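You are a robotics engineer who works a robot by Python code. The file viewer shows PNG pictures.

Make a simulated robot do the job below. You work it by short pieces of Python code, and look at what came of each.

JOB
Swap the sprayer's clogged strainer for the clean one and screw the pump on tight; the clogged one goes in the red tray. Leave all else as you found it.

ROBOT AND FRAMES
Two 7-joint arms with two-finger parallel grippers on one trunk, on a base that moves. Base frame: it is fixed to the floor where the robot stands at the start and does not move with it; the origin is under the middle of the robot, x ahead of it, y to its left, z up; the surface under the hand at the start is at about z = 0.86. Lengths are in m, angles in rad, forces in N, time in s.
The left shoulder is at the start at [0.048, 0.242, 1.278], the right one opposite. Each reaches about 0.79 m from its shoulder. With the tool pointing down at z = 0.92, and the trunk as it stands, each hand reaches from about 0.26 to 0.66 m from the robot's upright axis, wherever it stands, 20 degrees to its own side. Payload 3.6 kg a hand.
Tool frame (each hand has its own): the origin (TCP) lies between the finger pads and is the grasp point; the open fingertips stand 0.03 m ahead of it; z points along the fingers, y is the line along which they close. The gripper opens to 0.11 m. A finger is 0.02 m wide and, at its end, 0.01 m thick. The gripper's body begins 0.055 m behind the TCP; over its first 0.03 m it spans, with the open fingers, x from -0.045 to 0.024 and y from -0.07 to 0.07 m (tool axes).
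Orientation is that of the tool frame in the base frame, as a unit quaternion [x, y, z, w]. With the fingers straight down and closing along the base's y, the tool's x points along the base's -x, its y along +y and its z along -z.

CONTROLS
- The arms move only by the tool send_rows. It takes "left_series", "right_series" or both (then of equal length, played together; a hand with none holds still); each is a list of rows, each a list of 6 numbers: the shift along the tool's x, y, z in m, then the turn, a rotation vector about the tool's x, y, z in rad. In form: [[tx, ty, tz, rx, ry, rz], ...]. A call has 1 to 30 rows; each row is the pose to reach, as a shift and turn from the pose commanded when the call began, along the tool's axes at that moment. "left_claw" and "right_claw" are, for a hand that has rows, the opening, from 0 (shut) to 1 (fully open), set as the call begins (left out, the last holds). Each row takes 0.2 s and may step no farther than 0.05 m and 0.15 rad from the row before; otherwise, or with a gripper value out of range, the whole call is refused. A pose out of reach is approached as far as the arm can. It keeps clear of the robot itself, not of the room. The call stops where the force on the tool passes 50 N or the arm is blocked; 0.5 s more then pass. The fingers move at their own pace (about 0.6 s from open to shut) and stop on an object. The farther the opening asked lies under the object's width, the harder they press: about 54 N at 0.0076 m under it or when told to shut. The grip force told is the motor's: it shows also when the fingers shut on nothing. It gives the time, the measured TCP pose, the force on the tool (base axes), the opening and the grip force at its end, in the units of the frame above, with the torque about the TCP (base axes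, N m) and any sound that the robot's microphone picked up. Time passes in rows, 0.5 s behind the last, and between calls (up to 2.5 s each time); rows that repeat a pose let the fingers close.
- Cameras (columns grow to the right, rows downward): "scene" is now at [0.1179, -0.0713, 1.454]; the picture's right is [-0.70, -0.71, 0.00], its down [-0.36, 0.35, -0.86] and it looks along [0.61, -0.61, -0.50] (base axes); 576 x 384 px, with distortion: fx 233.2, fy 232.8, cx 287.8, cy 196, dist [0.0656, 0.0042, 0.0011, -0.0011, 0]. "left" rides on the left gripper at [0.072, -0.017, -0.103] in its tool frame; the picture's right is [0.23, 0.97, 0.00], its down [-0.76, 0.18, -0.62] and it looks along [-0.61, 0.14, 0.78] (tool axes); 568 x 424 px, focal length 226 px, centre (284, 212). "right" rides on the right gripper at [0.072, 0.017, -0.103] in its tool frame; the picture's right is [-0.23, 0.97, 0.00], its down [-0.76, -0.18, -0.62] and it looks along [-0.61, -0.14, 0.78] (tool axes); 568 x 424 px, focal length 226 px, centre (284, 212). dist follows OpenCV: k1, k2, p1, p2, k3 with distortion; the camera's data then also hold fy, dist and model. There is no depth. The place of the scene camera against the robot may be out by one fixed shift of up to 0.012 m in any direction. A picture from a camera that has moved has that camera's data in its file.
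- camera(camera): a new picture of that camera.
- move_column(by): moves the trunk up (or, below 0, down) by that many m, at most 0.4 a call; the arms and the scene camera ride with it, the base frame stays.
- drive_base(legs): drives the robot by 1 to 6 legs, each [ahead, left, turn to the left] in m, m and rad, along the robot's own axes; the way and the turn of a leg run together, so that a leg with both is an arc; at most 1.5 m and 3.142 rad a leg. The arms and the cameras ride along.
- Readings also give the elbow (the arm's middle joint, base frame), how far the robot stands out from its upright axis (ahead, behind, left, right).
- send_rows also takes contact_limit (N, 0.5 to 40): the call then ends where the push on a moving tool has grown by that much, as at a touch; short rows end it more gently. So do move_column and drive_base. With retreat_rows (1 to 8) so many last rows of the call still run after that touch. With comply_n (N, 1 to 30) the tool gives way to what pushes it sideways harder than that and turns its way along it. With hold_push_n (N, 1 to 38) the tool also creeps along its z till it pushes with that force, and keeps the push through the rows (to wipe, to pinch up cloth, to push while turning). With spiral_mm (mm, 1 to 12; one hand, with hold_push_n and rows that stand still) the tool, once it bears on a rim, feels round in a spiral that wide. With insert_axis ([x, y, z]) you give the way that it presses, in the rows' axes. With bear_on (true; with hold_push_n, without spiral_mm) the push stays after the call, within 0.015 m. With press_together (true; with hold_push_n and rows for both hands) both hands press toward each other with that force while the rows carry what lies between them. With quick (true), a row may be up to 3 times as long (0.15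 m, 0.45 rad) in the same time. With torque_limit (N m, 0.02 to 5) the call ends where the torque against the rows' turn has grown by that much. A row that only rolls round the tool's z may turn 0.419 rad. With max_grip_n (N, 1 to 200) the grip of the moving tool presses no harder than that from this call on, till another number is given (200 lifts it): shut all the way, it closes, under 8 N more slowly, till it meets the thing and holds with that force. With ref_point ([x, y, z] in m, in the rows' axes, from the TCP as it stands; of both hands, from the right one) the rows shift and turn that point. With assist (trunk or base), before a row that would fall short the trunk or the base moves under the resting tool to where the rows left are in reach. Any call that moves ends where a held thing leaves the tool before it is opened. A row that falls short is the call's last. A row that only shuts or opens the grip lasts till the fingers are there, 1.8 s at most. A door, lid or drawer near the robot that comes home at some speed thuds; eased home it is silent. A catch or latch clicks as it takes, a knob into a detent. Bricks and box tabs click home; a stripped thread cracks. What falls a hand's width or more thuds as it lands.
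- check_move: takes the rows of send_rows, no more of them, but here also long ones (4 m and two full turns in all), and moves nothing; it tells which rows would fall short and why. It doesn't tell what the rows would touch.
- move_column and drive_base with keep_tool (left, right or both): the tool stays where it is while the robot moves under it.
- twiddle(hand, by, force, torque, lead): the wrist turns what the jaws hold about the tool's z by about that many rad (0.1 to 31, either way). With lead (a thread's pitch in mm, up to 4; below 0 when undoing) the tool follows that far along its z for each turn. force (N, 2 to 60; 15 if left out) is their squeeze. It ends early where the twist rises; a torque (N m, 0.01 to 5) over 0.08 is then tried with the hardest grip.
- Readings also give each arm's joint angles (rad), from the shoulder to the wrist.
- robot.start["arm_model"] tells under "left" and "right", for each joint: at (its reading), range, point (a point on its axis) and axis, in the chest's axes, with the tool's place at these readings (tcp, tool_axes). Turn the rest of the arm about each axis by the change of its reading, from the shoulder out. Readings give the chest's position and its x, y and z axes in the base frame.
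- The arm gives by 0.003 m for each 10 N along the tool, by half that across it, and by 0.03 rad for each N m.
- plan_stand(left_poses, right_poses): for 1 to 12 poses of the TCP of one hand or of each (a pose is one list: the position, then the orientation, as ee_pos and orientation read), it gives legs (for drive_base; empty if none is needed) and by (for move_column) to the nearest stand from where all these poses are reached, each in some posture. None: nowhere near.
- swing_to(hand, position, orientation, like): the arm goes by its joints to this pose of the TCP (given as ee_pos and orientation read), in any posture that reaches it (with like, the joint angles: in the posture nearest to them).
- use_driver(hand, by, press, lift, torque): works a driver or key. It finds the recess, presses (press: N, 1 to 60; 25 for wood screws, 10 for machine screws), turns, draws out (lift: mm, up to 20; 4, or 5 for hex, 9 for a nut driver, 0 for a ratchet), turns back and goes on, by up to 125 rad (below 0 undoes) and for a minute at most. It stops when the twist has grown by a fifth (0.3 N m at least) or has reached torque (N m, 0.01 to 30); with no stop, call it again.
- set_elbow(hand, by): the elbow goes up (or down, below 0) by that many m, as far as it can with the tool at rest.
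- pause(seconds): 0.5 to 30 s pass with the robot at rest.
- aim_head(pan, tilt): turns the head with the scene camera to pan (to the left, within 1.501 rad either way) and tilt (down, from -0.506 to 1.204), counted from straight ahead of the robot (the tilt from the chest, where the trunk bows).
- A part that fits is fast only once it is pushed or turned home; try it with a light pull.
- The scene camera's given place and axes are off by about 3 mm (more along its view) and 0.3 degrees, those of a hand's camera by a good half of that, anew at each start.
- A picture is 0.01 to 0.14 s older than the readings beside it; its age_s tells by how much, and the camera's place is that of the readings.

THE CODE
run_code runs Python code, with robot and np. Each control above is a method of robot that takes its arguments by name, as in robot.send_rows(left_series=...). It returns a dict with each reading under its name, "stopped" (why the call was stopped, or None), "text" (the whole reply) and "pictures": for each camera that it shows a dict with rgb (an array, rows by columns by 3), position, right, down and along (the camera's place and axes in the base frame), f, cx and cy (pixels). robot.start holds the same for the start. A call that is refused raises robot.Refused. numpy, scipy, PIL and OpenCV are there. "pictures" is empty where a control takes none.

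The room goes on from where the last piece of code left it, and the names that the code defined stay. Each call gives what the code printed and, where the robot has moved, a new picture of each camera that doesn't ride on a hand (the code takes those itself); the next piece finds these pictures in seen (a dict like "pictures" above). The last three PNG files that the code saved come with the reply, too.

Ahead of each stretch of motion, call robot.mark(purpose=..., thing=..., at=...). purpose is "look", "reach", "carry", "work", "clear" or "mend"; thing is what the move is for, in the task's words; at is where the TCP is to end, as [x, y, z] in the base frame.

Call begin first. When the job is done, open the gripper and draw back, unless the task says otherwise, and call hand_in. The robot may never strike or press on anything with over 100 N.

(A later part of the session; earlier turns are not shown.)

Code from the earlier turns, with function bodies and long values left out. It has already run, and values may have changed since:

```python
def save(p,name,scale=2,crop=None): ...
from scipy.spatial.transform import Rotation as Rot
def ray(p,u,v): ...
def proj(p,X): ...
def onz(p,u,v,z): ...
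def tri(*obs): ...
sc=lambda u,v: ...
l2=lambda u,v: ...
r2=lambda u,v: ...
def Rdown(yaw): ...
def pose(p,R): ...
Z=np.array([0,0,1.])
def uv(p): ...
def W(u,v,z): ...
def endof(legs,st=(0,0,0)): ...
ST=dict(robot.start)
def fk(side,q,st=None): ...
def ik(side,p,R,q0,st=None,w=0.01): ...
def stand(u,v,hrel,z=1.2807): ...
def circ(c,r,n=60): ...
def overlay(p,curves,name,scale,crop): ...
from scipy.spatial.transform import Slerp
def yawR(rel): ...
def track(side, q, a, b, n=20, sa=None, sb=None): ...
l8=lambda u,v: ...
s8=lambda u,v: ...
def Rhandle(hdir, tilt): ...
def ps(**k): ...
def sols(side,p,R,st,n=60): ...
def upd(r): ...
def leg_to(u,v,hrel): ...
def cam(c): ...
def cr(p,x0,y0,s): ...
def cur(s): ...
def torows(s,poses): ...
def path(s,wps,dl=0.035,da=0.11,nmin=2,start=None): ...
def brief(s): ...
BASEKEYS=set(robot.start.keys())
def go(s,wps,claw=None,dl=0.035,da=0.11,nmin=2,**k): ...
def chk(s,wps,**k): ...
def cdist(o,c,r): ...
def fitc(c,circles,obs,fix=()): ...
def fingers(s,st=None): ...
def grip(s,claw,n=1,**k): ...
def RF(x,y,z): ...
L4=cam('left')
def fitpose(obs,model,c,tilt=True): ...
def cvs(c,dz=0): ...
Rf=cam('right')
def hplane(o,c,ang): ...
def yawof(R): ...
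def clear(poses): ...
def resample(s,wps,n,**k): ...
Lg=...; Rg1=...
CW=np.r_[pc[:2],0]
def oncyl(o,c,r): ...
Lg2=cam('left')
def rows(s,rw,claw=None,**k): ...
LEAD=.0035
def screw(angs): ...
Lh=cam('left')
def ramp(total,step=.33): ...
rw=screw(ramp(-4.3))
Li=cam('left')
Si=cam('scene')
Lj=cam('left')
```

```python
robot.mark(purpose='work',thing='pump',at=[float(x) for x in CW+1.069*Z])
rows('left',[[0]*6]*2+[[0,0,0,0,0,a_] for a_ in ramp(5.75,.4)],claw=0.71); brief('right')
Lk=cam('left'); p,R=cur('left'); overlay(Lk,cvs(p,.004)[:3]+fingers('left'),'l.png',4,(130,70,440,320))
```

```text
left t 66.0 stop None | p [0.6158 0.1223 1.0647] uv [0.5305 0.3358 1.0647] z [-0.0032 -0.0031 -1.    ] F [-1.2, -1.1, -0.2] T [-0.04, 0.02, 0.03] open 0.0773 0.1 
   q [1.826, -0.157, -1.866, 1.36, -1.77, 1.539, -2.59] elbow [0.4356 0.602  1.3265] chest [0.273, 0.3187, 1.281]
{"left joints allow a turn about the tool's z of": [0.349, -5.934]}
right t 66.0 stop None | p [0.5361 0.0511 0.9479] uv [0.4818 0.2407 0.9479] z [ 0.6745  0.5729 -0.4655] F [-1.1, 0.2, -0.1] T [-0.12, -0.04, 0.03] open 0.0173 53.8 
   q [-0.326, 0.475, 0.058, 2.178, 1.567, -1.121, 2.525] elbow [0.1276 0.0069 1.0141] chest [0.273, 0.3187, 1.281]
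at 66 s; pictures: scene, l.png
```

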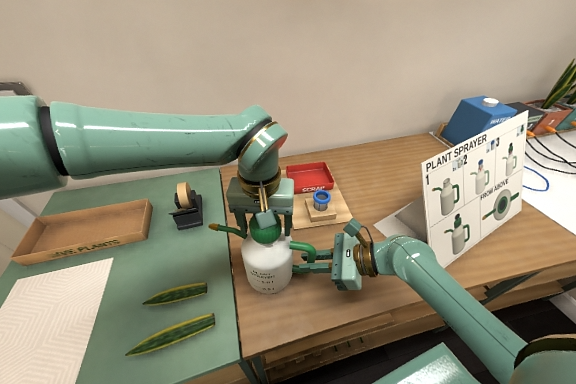

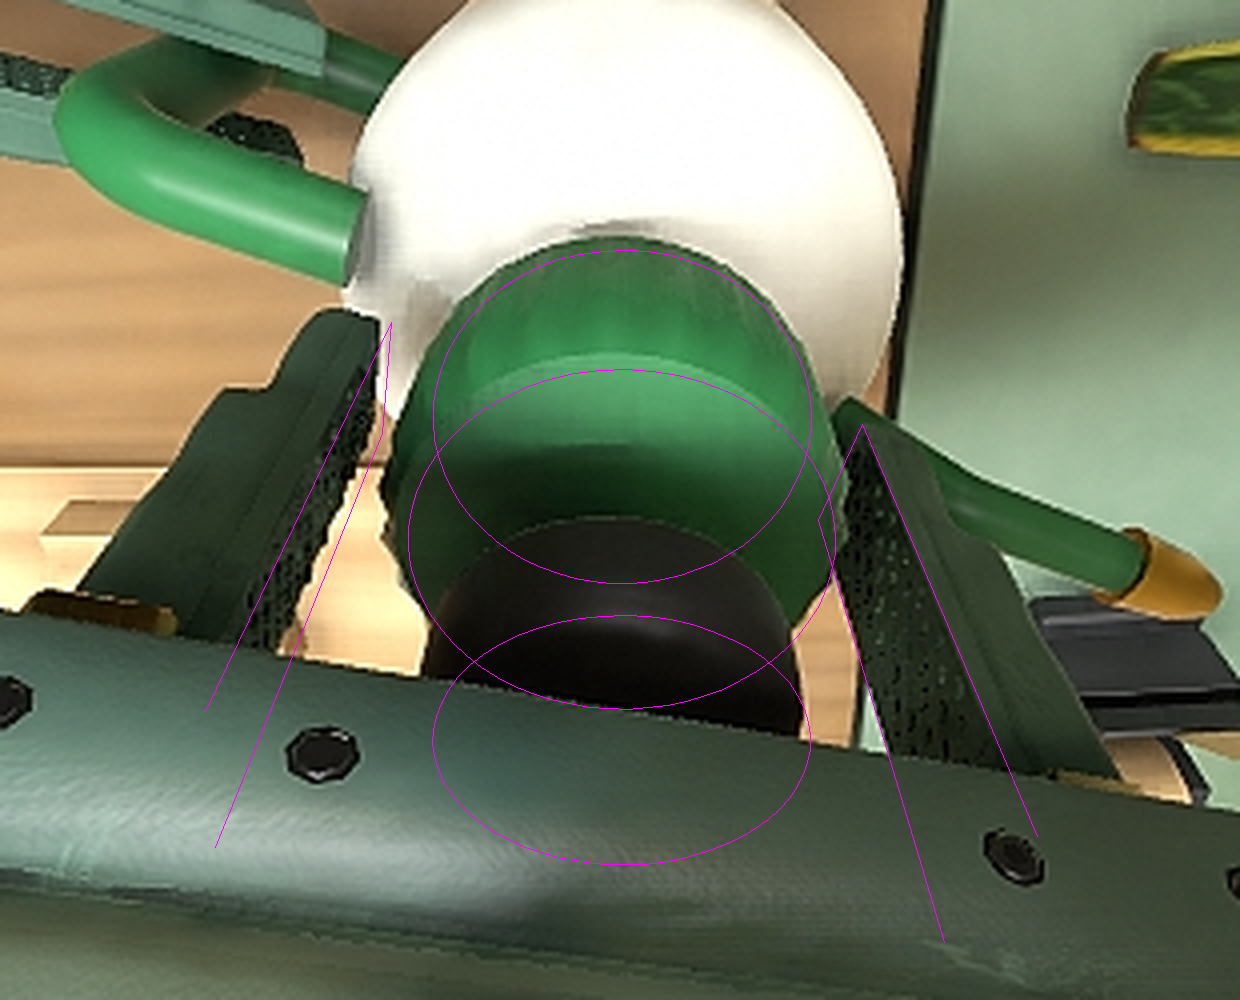

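```python
grip('left',0.0); CAP2=cur('left')
LEAD=.004
rw=screw(ramp(-5.7))
for i,r_ in enumerate(rw): r_[2]-=.0008+.0012*(i+1)/len(rw)
rows('left',rw); brief('right')
Ll=cam('left'); Sl=cam('scene'); save(np.hstack([x['rgb'][50:290,170:400] for x in(Lj,Ll)]),'l.png',2.5); save(Sl,'s.png',7,(200,170,340,300))
```

```text
left t 67.0 stop None | p [0.6136 0.1213 1.0649] uv [0.5288 0.3341 1.0649] z [-0.0032 -0.0031 -1.    ] F [-0.2, -0.3, 0.4] T [-0.04, -0.07, -0.02] open 0.0622 53.8 
   q [1.826, -0.157, -1.866, 1.363, -1.772, 1.539, -2.588] elbow [0.4356 0.602  1.3265] chest [0.273, 0.3188, 1.281]
{'left_mean force': [-0.31, -0.14, 0.33], 'right_mean force': [0.03, 0.25, 0.02], "left joints allow a turn about the tool's z of": [0.349, -5.934]}
left t 71.2 stop None | p [0.6132 0.1223 1.0685] uv [0.5281 0.3349 1.0685] z [-0.0008 -0.0044 -1.    ] F [-0.9, -0.9, -5.5] T [0.03, 0.14, -0.06] open 0.0622 53.3 
   q [1.45, -0.131, -1.403, 1.368, -2.531, 2.122, 2.845] elbow [0.4378 0.6056 1.2234] chest [0.272, 0.3197, 1.2811]
{"left joints allow a turn about the tool's z of": [6.109, -0.349]}
right t 71.2 stop None | p [0.5365 0.0508 0.948 ] uv [0.4822 0.2405 0.948 ] z [ 0.6741  0.5748 -0.4639] F [1.0, 1.6, 2.6] T [-0.07, -0.25, 0.09] open 0.0173 54.2 
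   q [-0.323, 0.475, 0.058, 2.18, 1.571, -1.122, 2.522] elbow [0.1249 0.0041 1.0142] chest [0.272, 0.3197, 1.2811]
at 71 s; pictures: scene, l.png, s.png
```

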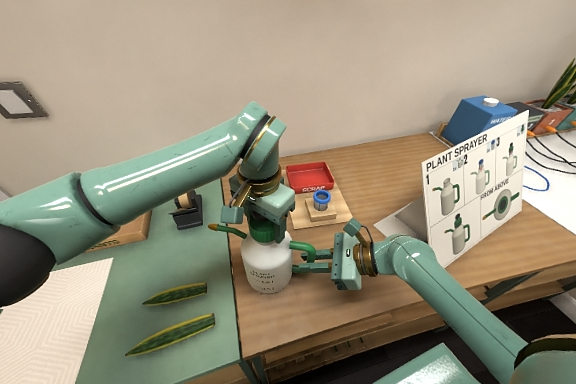

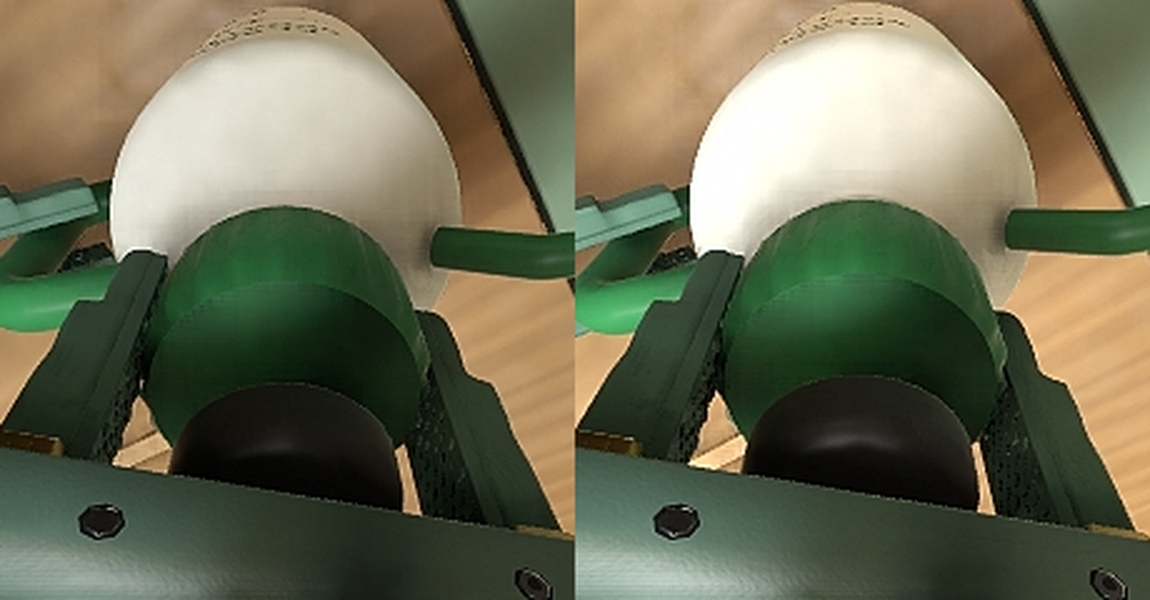

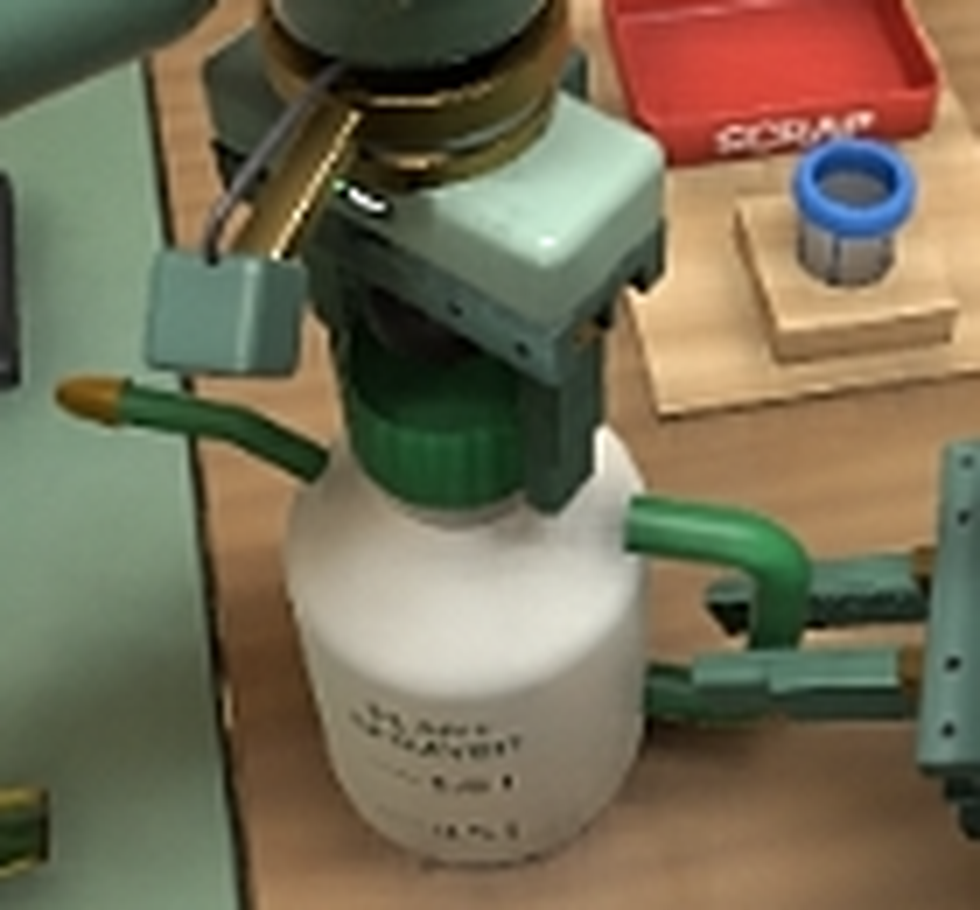

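```python
robot.mark(purpose='work',thing='pump',at=[float(x) for x in CW+1.072*Z])
rows('left',[[0,0,.002,0,0,0]]*2+[[0,0,.002,0,0,a_] for a_ in ramp(5.7,.4)],claw=0.71)
grip('left',0.0); CAP3=cur('left'); Lm0=cam('left')
rw=screw(ramp(-2.6))
for i,r_ in enumerate(rw): r_[2]-=.0008+.001*(i+1)/len(rw)
rows('left',rw); brief('right')
Lm=cam('left'); Sm=cam('scene'); save(np.hstack([x['rgb'][50:290,170:400] for x in(Lm0,Lm)]),'l.png',2.5); save(Sm,'s.png',7,(200,170,340,300))
```

```text
left t 75.2 stop None | p [0.6156 0.1202 1.068 ] uv [0.5311 0.3338 1.068 ] z [-0.0021 -0.0056 -1.    ] F [-0.1, -0.6, 0.7] T [0.03, 0.02, 0.0] open 0.0783 0.0 
   q [1.845, -0.159, -1.876, 1.361, -1.745, 1.527, -2.594] elbow [0.4346 0.5996 1.331 ] chest [0.2718, 0.3187, 1.2818]
{"left joints allow a turn about the tool's z of": [0.349, -5.934]}
left t 76.2 stop None | p [0.6152 0.1202 1.0679] uv [0.5307 0.3336 1.0679] z [-0.0039 -0.005  -1.    ] F [-2.3, 0.7, 1.4] T [-0.02, 0.0, 0.03] open 0.0622 53.7 
   q [1.845, -0.161, -1.876, 1.36, -1.745, 1.529, -2.588] elbow [0.4352 0.5977 1.3302] chest [0.2716, 0.3189, 1.2818]
{'left_mean force': [-0.6, -0.32, 0.32], 'right_mean force': [0.67, 0.44, 0.32], "left joints allow a turn about the tool's z of": [0.349, -5.934]}
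left t 78.4 stop None | p [0.6141 0.1217 1.0707] uv [0.5291 0.3346 1.0707] z [-0.0007  0.0128 -0.9999] F [0.4, 1.4, -4.1] T [0.2, -0.01, -0.07] open 0.0622 54.4 
   q [1.737, -0.141, -1.74, 1.353, -1.963, 1.71, -0.037] elbow [0.4415 0.6042 1.3005] chest [0.272, 0.3184, 1.2815]
{"left joints allow a turn about the tool's z of": [2.967, -3.316]}
right t 78.4 stop None | p [0.5372 0.0496 0.948 ] uv [0.4833 0.2397 0.948 ] z [ 0.675   0.5733 -0.4644] F [0.6, -2.0, 1.1] T [0.13, -0.11, -0.12] open 0.0173 54.1 
   q [-0.326, 0.475, 0.059, 2.178, 1.571, -1.121, 2.531] elbow [0.1261 0.0059 1.0144] chest [0.272, 0.3184, 1.2815]
at 78 s; pictures: scene, l.png, s.png
```

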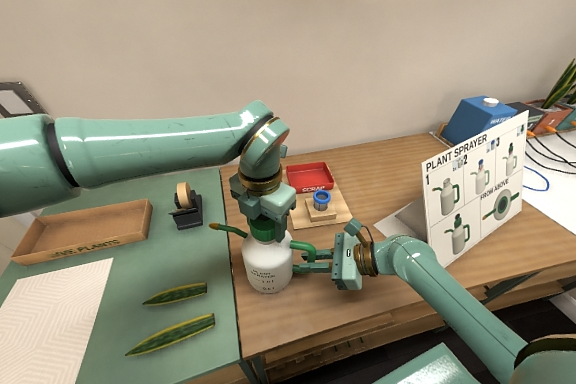

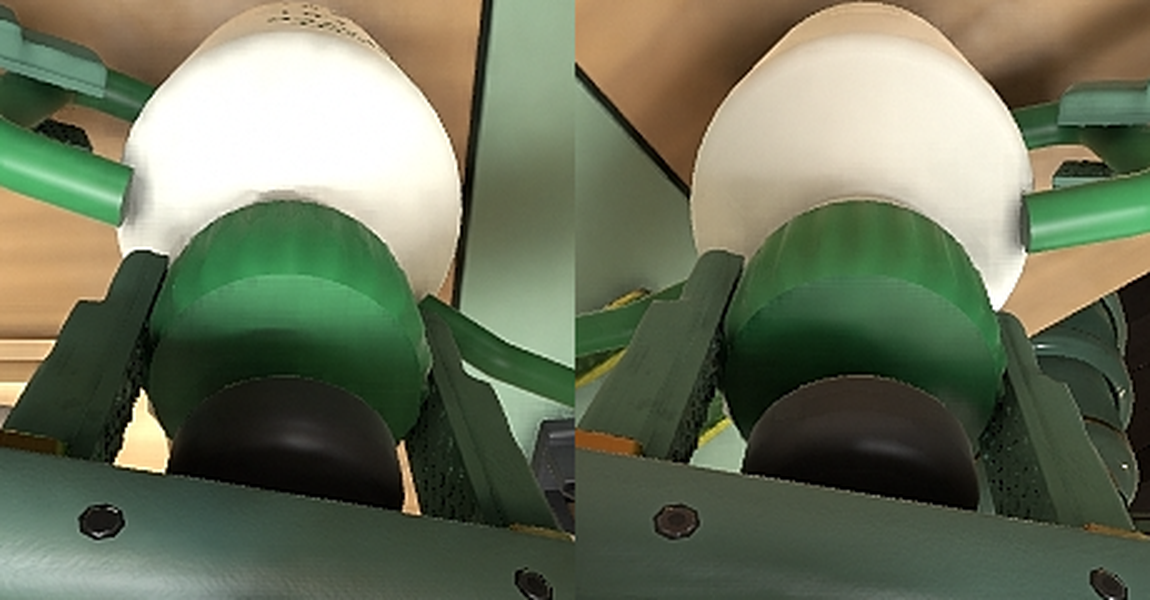

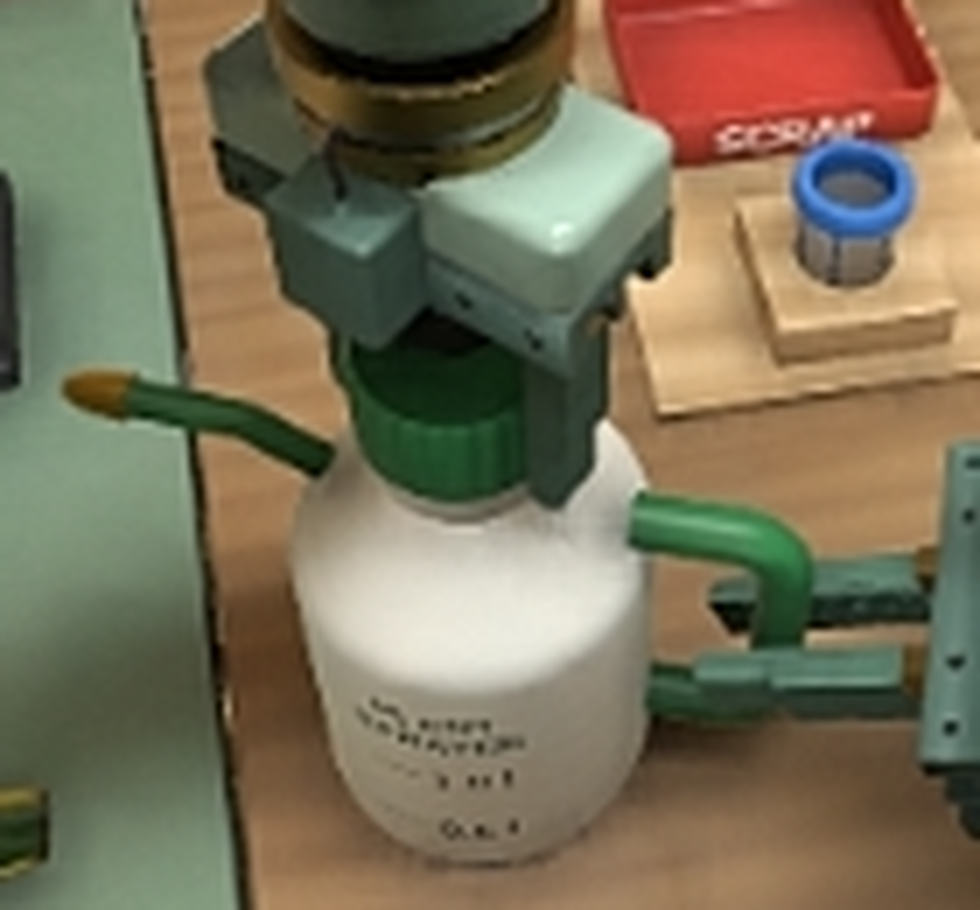

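```python
rows('left',screw(ramp(-3.1))); brief('right')
Ln=cam('left'); Sn=cam('scene'); save(np.hstack([x['rgb'][50:290,170:400] for x in(Ll,Ln)]),'l.png',2.5); save(Sn,'s.png',7,(200,170,340,300))
```

```text
left t 81.0 stop None | p [0.6154 0.1217 1.0729] uv [0.5303 0.3351 1.0729] z [-0.0024 -0.0032 -1.    ] F [-0.6, 0.5, -1.0] T [0.01, 0.02, -0.01] open 0.0622 53.4 
   q [1.478, -0.131, -1.424, 1.36, -2.484, 2.094, 2.862] elbow [0.4367 0.6064 1.2337] chest [0.2717, 0.3186, 1.2821]
{"left joints allow a turn about the tool's z of": [6.109, -0.349]}
right t 81.0 stop None | p [0.537  0.0495 0.9481] uv [0.4832 0.2395 0.9481] z [ 0.6777  0.5697 -0.4649] F [0.4, -0.8, 1.1] T [-0.04, -0.12, -0.05] open 0.0173 53.9 
   q [-0.325, 0.473, 0.058, 2.176, 1.567, -1.121, 2.524] elbow [0.1253 0.0073 1.0127] chest [0.2717, 0.3186, 1.2821]
at 81 s; pictures: scene, l.png, s.png
```

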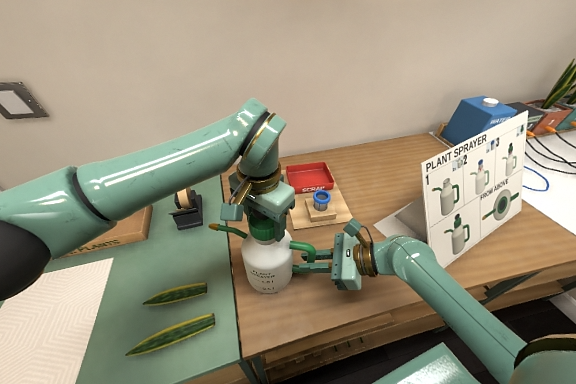

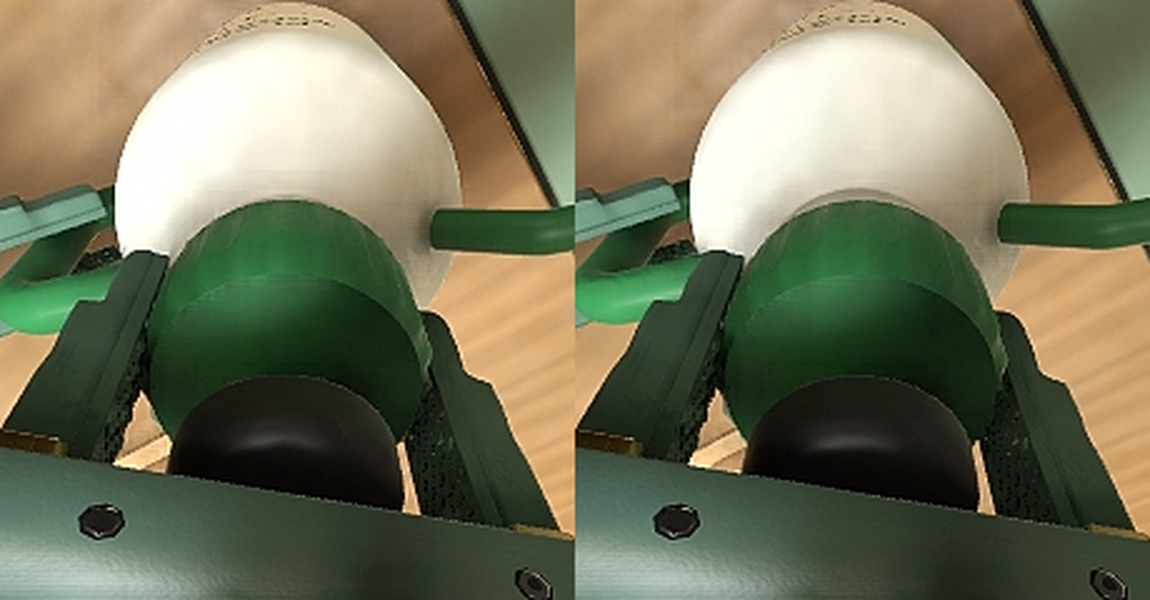

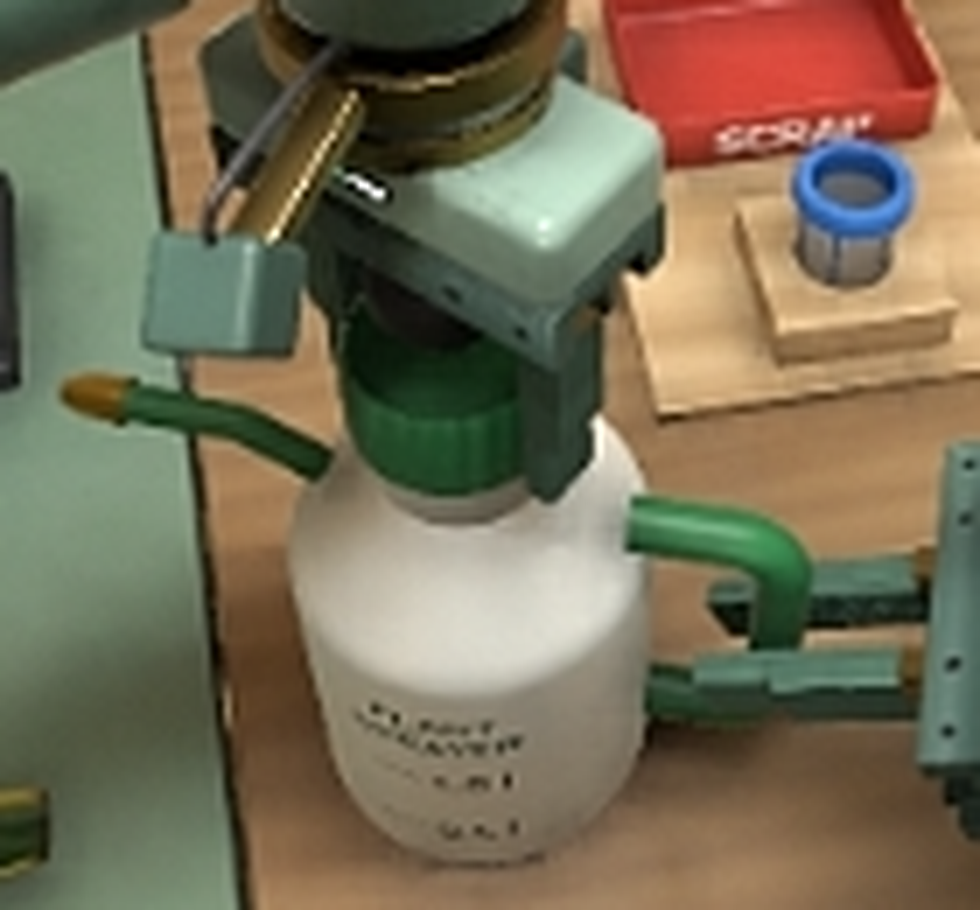

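```python
CAPFREE=cur('left'); p,R=CAPFREE; YF=yawof(R); print(YF)
robot.mark(purpose='carry',thing='pump',at=[float(x) for x in W(.53,.56,1.16)])
go('left',[(p+.075*Z,yawR(YF))],dl=.008,contact_limit=4); brief('right')
Lo=cam('left'); So=cam('scene'); save(Lo,'l.png',4,(150,40,420,280)); save(So,'s.png',7,(200,150,340,300))
```

```text
-51.814200952343576
left t 84.6 stop None | p [0.6134 0.122  1.1496] uv [0.5284 0.3346 1.1496] z [ 0.0024  0.0032 -1.    ] F [-0.6, 0.1, 0.0] T [0.03, 0.01, -0.03] open 0.0622 53.7 
   q [1.646, -0.145, -1.374, 1.344, -2.402, 2.208, 2.808] elbow [0.4367 0.6058 1.285 ] chest [0.2717, 0.3186, 1.2821]
{"left joints allow a turn about the tool's z of": [5.934, -0.349]}
right t 84.6 stop None | p [0.5369 0.0495 0.948 ] uv [0.4831 0.2395 0.948 ] z [ 0.6777  0.5697 -0.4649] F [-0.5, 0.4, 0.5] T [-0.04, -0.13, 0.01] open 0.0173 54.5 
   q [-0.325, 0.473, 0.058, 2.176, 1.569, -1.121, 2.522] elbow [0.1253 0.0073 1.0127] chest [0.2717, 0.3186, 1.2821]
at 85 s; pictures: scene, l.png, s.png
```

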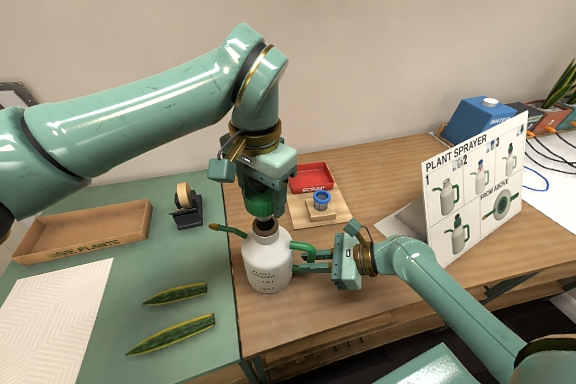

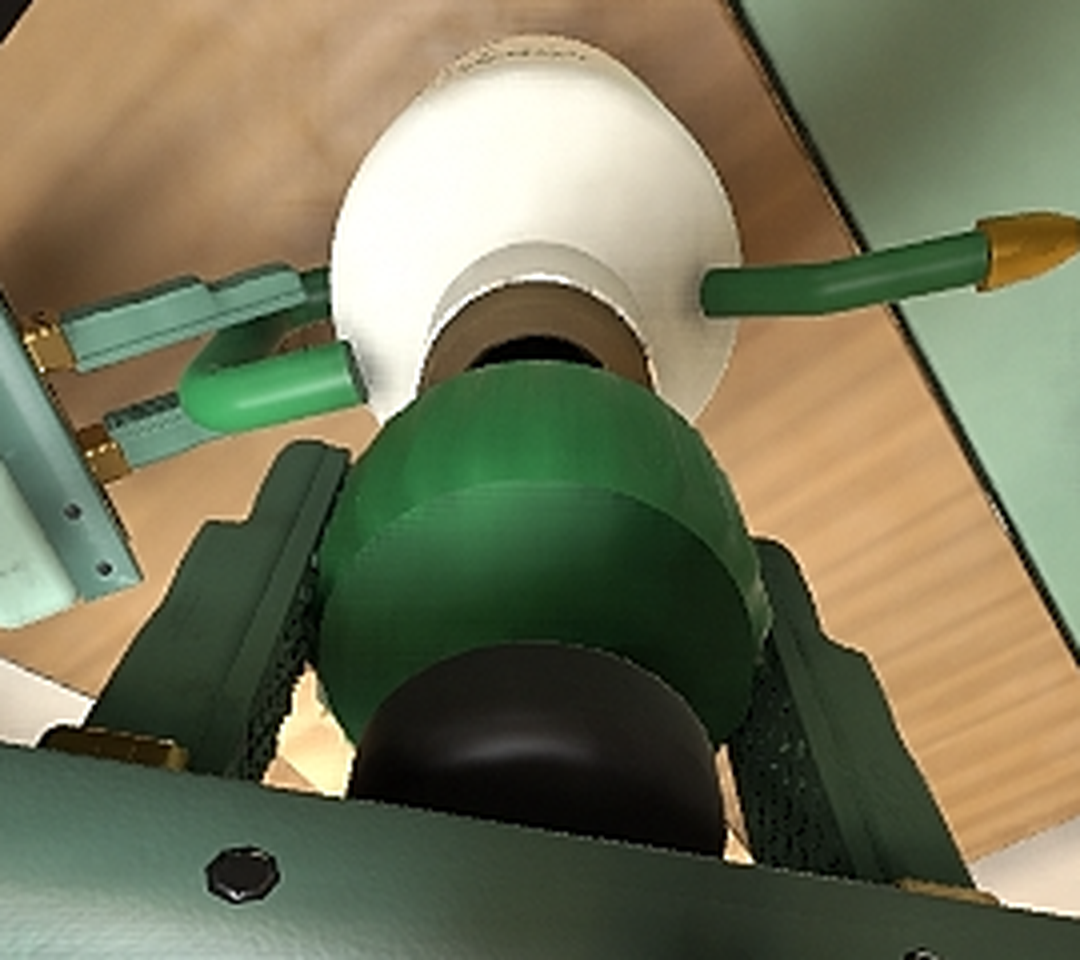

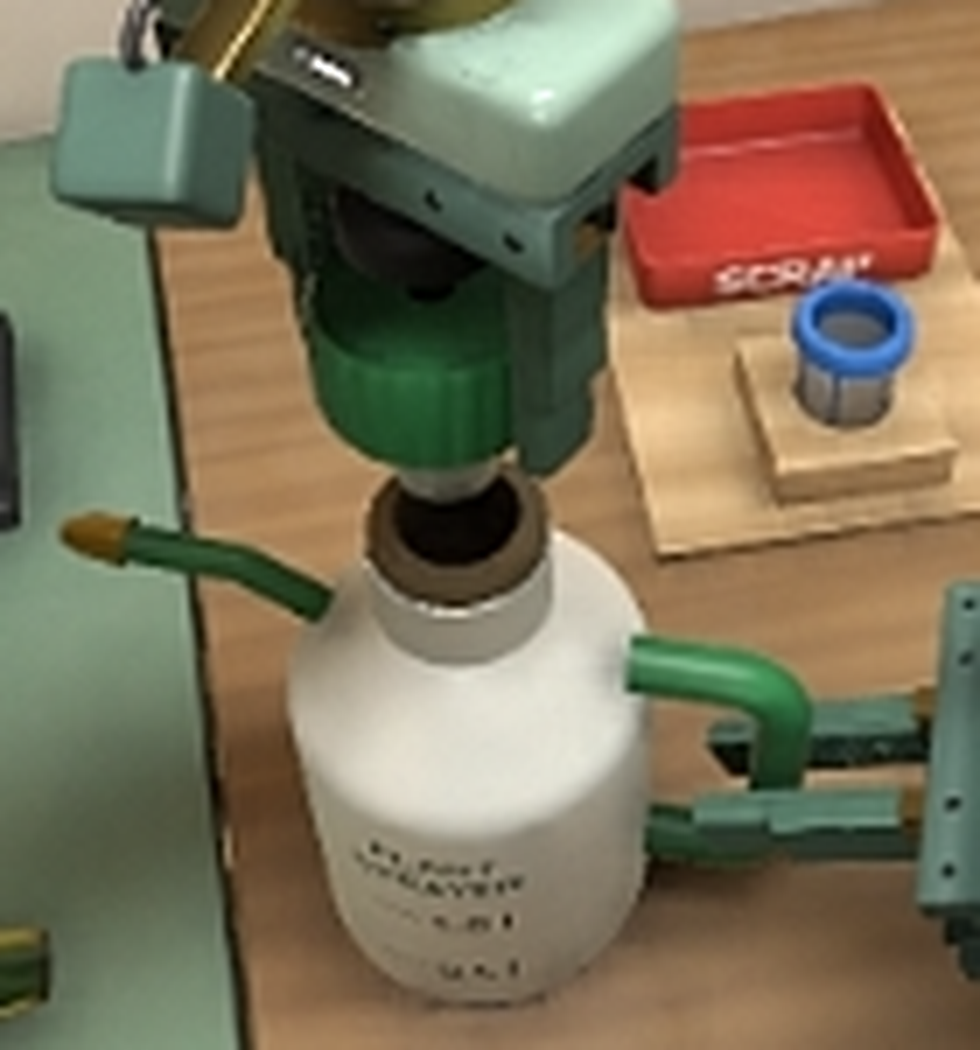

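```python
so=cr(So,200,150,7); pc=cur('left')[0]
print('barrel bottom',oncyl(so(445,503),pc,.013),'cap bottom',oncyl(so(430,470),pc,.031),'neck top',oncyl(so(460,611),pc,.027),'neck base',oncyl(so(465,663),pc,.027))
save(Lg,'l.png',10,(60,135,170,225)); save(Rg1,'r.png',8,(440,60,568,210)); save(Rf,'r2.png',12,(270,145,360,245))
def campose(s,p,R):
    p0,R0=cur(s); c=cam(s); D=R*R0.inv(); out=dict(c); out['position']=p+D.apply(c['position']-p0)
    for k in('right','down','along'): out[k]=D.apply(c[k])
    return out
for t in [(.62,.54,1.15),(.62,.54,1.11),(.58,.56,1.13),(.65,.52,1.12)]: print(t,proj(campose('left',W(*t),yawR(YF)),CW+1.055*Z)*2)
```

```text
barrel bottom [0.6096 0.1344 1.076 ] cap bottom [0.5934 0.1457 1.1146] neck top [0.5947 0.1415 1.0484] neck base [0.5949 0.1417 1.0221]
(0.62, 0.54, 1.15) [152.0023 388.231 ]
(0.62, 0.54, 1.11) [ 88.6876 437.7188]
(0.58, 0.56, 1.13) [188.6783 475.1289]
(0.65, 0.52, 1.12) [ 44.6021 357.1465]
at 85 s; pictures: l.png, r.png, r2.png
```

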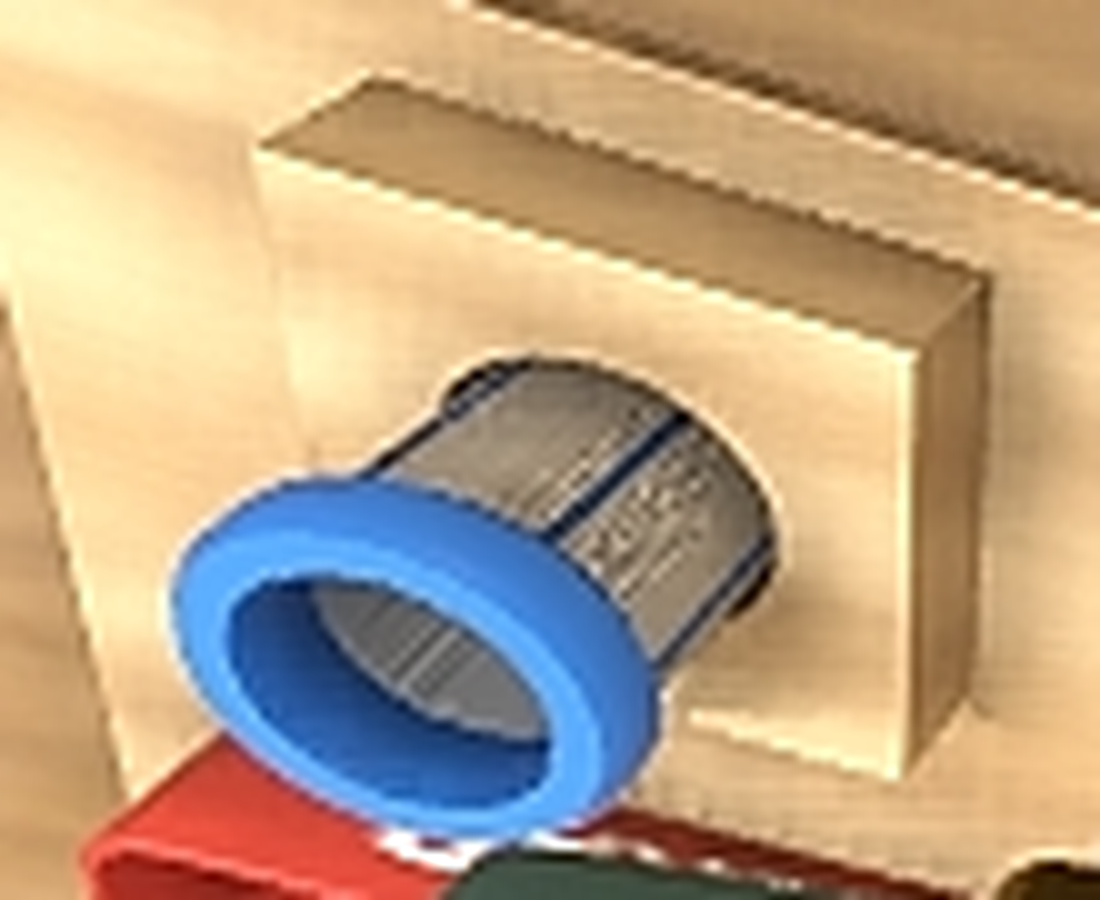

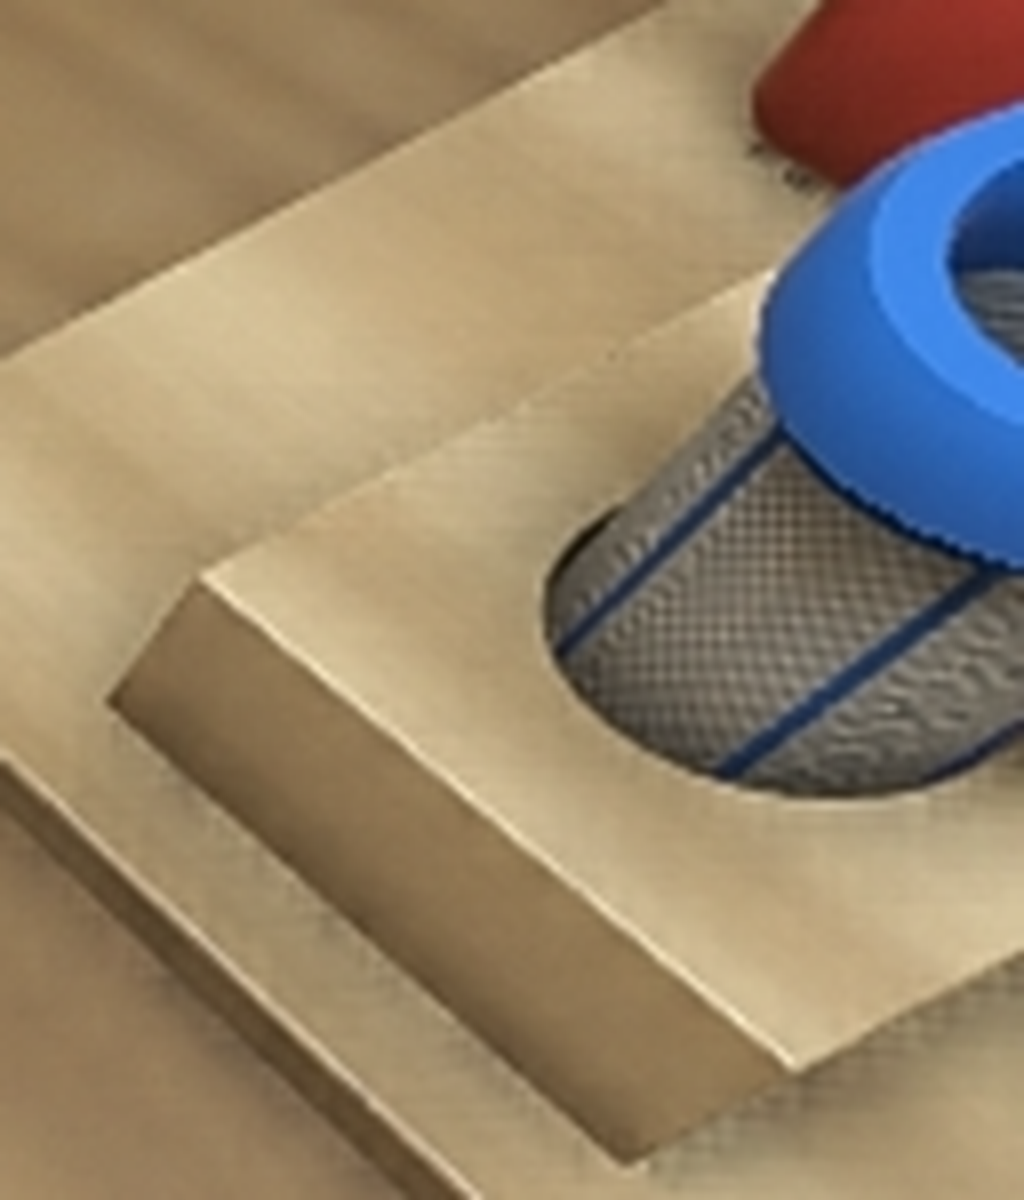

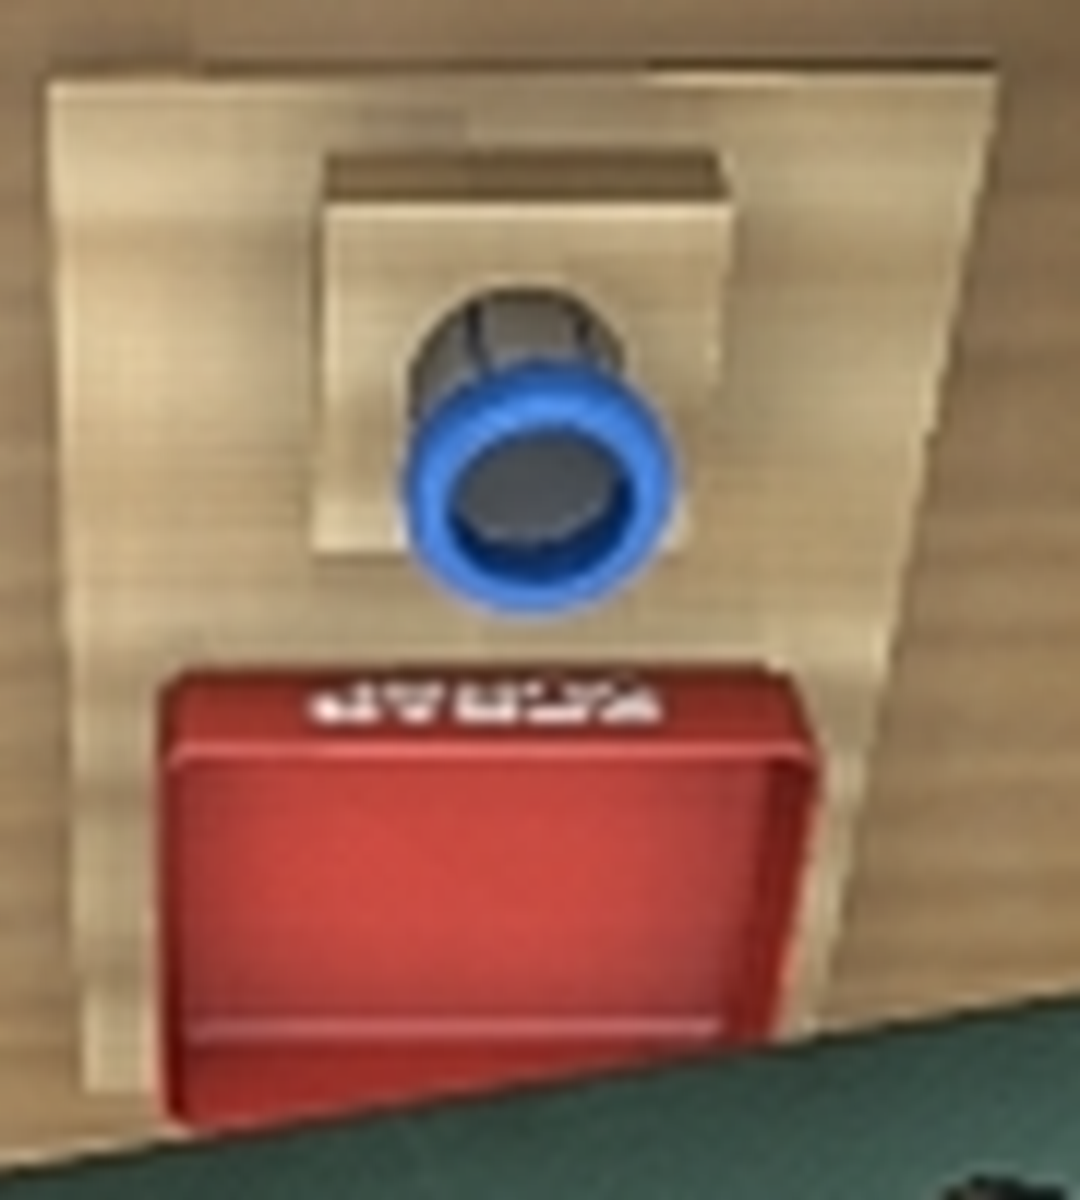

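```python
A=cr(Lg,60,135,10); B=cr(Rg1,440,60,8); C=cr(Rf,270,145,12)
for n,os in [('blkNL',(A(918,352),B(200,575),C(735,202))),('blkNR',(A(256,148),B(797,1075),C(325,203))),('blkNLb',(A(992,278),B(105,702))),('blkNRb',(A(375,75),B(625,1168)))]:
    X,e_=tri(*os); print(n,uv(X),e_)
obs={'in':[A(228,625),A(255,585),A(320,572),A(420,595),A(510,660),A(552,745),A(520,797),A(450,808),A(350,780),A(260,700),B(950,255),B(975,185),B(975,325),C(445,510),C(540,425),C(637,495),C(535,583)],
'top':[B(870,255),B(895,165),B(915,360),B(1000,422),A(200,580),A(290,535),A(420,557),A(540,640),A(605,750)],
'out':[B(757,345),B(790,435),B(880,510),B(1000,565),A(175,570),A(240,505),A(350,476),A(470,500),A(590,580),A(660,700),C(545,360),C(430,410),C(660,425)],
'hole':[B(545,610),B(590,715),B(720,782),B(850,799),B(585,530),A(445,400),A(540,356),A(690,410),A(777,535),A(760,595),C(520,287),C(410,385)]}
x=fitc(W(.68,.14,0)[:2],{'in':(.93,.017),'top':(.93,.022),'out':(.92,.026),'hole':(.885,.021)},obs); print(uv(x[:2]))
obsR={k:[o for o in v if o[0] is not Lg] for k,v in obs.items()}
xr=fitc(W(.68,.14,0)[:2],{'in':(.93,.017),'top':(.93,.022),'out':(.92,.026),'hole':(.885,.021)},obsR); print(uv(xr[:2]))
for o in [C(170,750),C(820,750),C(160,1125)]: print('tray top',uv(onz(*o,.897)))
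for o in [C(165,672),C(795,668),C(190,1030),C(720,1025)]: print('tray bot',uv(onz(*o,.867)))
print('inner bottom', [onz(*A(400,693),z)-np.r_[x[:2],z] for z in(.915,.92)])
save(L4,'l.png',14,(465,205,540,270))
```

```text
blkNL [0.6468 0.1812 0.8879] [0.0009, 0.0022, 0.0013]
blkNR [0.6393 0.1019 0.8875] [0.0011, 0.0021, 0.0011]
blkNLb [0.6452 0.1817 0.8658] [0.0019, 0.0019]
blkNRb [0.6367 0.1033 0.8664] [0.0014, 0.0014]
c [ 0.684 -0.115] {'in': array([0.9373, 0.0191]), 'top': array([0.935 , 0.0237]), 'out': array([0.9257, 0.026 ]), 'hole': array([0.8892, 0.0222])} rms 1.46
[0.6796 0.1389]
c [ 0.691  -0.1171] {'in': array([0.9307, 0.0193]), 'top': array([0.931 , 0.0256]), 'out': array([0.9199, 0.0265]), 'hole': array([0.8823, 0.0228])} rms 0.41
[0.6868 0.1395]
tray top [0.7627 0.0583 0.897 ]
tray top [0.7775 0.201  0.897 ]
tray top [0.8783 0.0439 0.897 ]
tray bot [0.763  0.0571 0.867 ]
tray bot [0.7767 0.2008 0.867 ]
tray bot [0.8751 0.0519 0.867 ]
tray bot [0.8873 0.1863 0.867 ]
inner bottom [array([ 0.0159, -0.0255,  0.    ]), array([ 0.0127, -0.02  ,  0.    ])]
at 85 s; pictures: l.png
```

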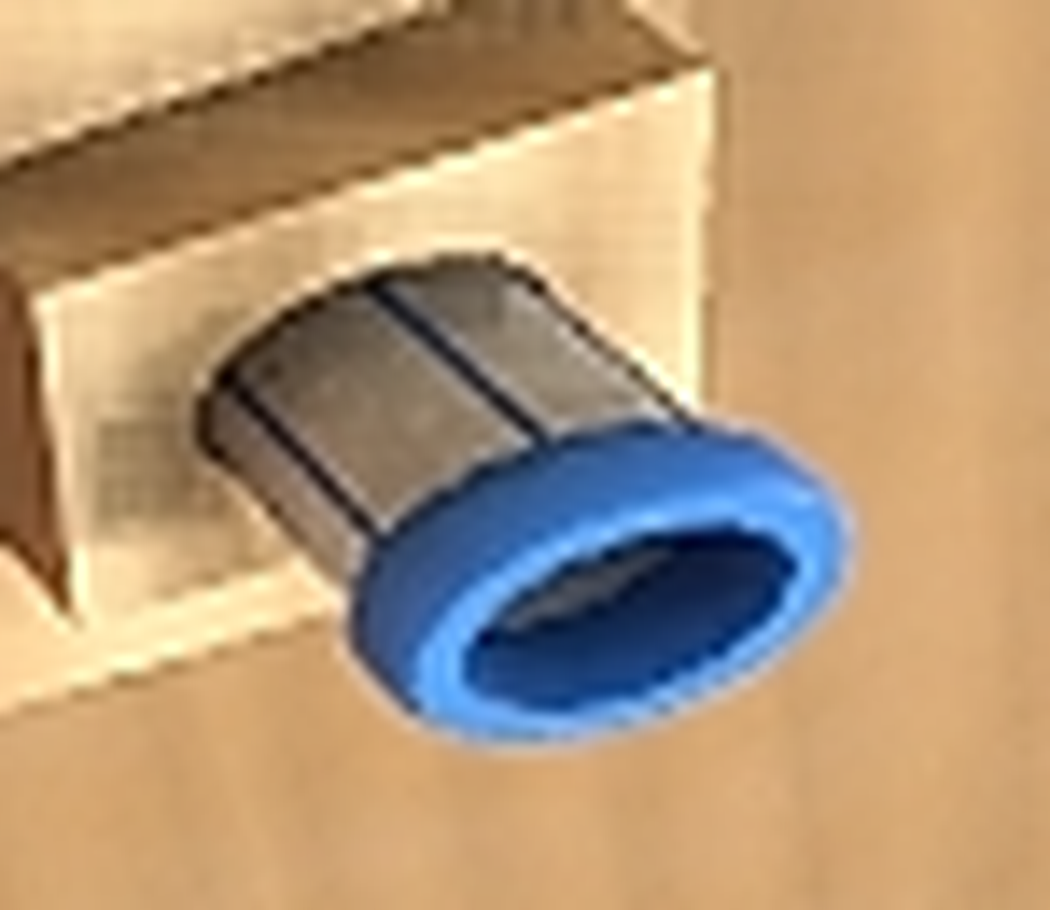

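```python
def Rtilt(az,tilt): return Rhandle(az+180,90-tilt)[0]
Rn=Rtilt(15,13); ZN=1.050
def tcp_for(c,ztip,R): return np.r_[c[:2],ztip]-R.apply(Z)*.029
CN=np.array([.6145,.1215,0])
PN=tcp_for(CN,ZN+.0035,Rn)
pl=path('left',[(W(.535,.35,1.16),yawR(YF)),(W(.62,.54,1.15),yawR(YF))])
p,R=cur('right')
pr=[(p,R)]*3+path('right',[(p-R.apply(Z)*.05+.005*Z,R),(W(.455,.195,1.06),Rtilt(45,42)),(W(.485,.27,1.125),Rtilt(25,22)),(PN+.04*Z,Rn)],dl=.03)
pl=pl+[pl[-1]]*(len(pr)-len(pl))
m=robot.check_move(left_series=torows('left',pl),right_series=torows('right',pr))['text']; print(len(pr),m,clear(pr))
for p_,R_ in pr: t=p_+R_.apply(Z)*.03; print(round(np.linalg.norm((t-CN)[:2]),3),round(t[2],3),end=' | ')
if 'every row' in m and clear(pr)>.04:
    robot.mark(purpose='reach',thing='clogged strainer',at=[float(x) for x in PN])
    upd(robot.send_rows(left_series=torows('left',pl),right_series=torows('right',pr),right_claw=0.68)); brief('left'); brief('right')
    Rp=cam('right'); Lp=cam('left'); save(Rp,'r.png',4,(150,60,420,280)); save(Lp,'l.png',5,(0,90,220,280))
```

```text
17 right hand would fall short: row 8, 9, 10, 11, 12, 13, 14, 15, 16, 17 (row 8: joint 4, 7 at its end (1 is at the shoulder); short by 0.02 m and 0.105 rad; the last pose is in reach with the trunk moved by -0.2 m; with assist the robot looks for a place from which the rows are in reach) 0.08308849893838306
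0.079 0.934 | 0.079 0.934 | 0.079 0.934 | 0.099 0.943 | 0.122 0.959 | 0.128 0.976 | 0.132 0.995 | 0.135 1.014 | 0.138 1.032 | 0.138 1.048 | 0.128 1.066 | 0.11 1.082 | 0.089 1.093 | 0.068 1.097 | 0.043 1.096 | 0.014 1.094 | 0.0 1.093 |
at 85 s; pictures: scene
```

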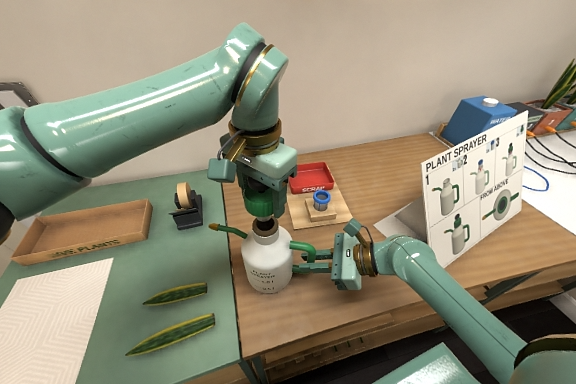

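```python
def Rt(yaw,tilt): return yawR(yaw)*Rot.from_rotvec([0,-np.radians(tilt),0])
print(uv(Rt(0,13).apply(Z)))
for y in(0,20):
    Rn=Rt(y,13); PN=tcp_for(CN,ZN+.0035,Rn); print('yaw',y)
    for m,q,e_ in sols('right',PN+.04*Z,Rn,ST,30):
        if q[5]<0 and m>.02: print('  ',round(m,2),np.round(q,2),e_)
def mkpath(Rn,PN,f1=.35,f2=.75):
    p,R=cur('right'); sl=Slerp([0,1],Rot.concatenate([R,Rn]))
    return [(p,R)]*3+path('right',[(p-R.apply(Z)*.05+.005*Z,R),(W(.485,.185,1.05),sl(f1)),(W(.515,.25,1.125),sl(f2)),(PN+.04*Z,Rn)],dl=.03,da=.125)
for y in(-20,0,15,30):
    Rn=Rt(y,13); PN=tcp_for(CN,ZN+.0035,Rn); pr=mkpath(Rn,PN)
    print(y,len(pr),clear(pr),robot.check_move(right_series=torows('right',pr[-30:]))['text'])
```

```text
[ 0.225  -0.     -0.9744]
yaw 0
   0.38 [ 1.44  0.55 -1.26  2.13  2.17 -2.35  2.49] [0.4804 0.0545 1.2333]
   0.38 [ 1.72  0.59 -1.56  2.13  2.06 -1.95  2.3 ] [0.48   0.0451 1.3022]
   0.24 [ 2.41  0.33 -2.33  2.13  2.07 -1.04  1.92] [0.4279 0.1056 1.4761]
   0.19 [ 2.46  0.29 -2.37  2.13  2.09 -0.97  1.88] [0.421  0.1155 1.4866]
yaw 20
   0.24 [ 1.21  0.51 -0.99  2.15  2.26 -2.62  2.25] [0.4669 0.0603 1.1752]
   0.36 [ 1.31  0.56 -1.1   2.15  2.17 -2.42  2.13] [0.4709 0.0488 1.2002]
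   0.36 [ 1.84  0.64 -1.69  2.15  2.   -1.71  1.82] [0.4703 0.0293 1.3277]
-20 23 0.07598667126915155 right hand would fall short: row 20, 21, 22, 23 (row 20: the arm would meet the other arm; short by 0.005 m and 0.035 rad; the last pose is in reach with the trunk moved by -0.2 m; with assist the robot looks for a place from which the rows are in reach)
0 25 0.07731512069699358 right hand would fall short: row 22, 23, 24, 25 (row 22: the arm would meet the other arm; short by 0.004 m and 0.035 rad; the last pose is in reach with the trunk moved by -0.2 m; with assist the robot looks for a place from which the rows are in reach)
15 26 0.07606839299310075 right hand would fall short: row 24, 25, 26 (row 24: the arm would meet the other arm; short by 0.019 m and 0.14 rad; the last pose is in reach with the trunk moved by -0.2 m; with assist the robot looks for a place from which the rows are in reach)
30 28 0.06698038728683768 right hand would fall short: row 26, 27, 28 (row 26: the arm would meet the other arm; short by 0.015 m and 0.122 rad; the last pose is in reach with the trunk moved by -0.2 m; with assist the robot looks for a place from which the rows are in reach)
at 85 s; pictures: scene
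```

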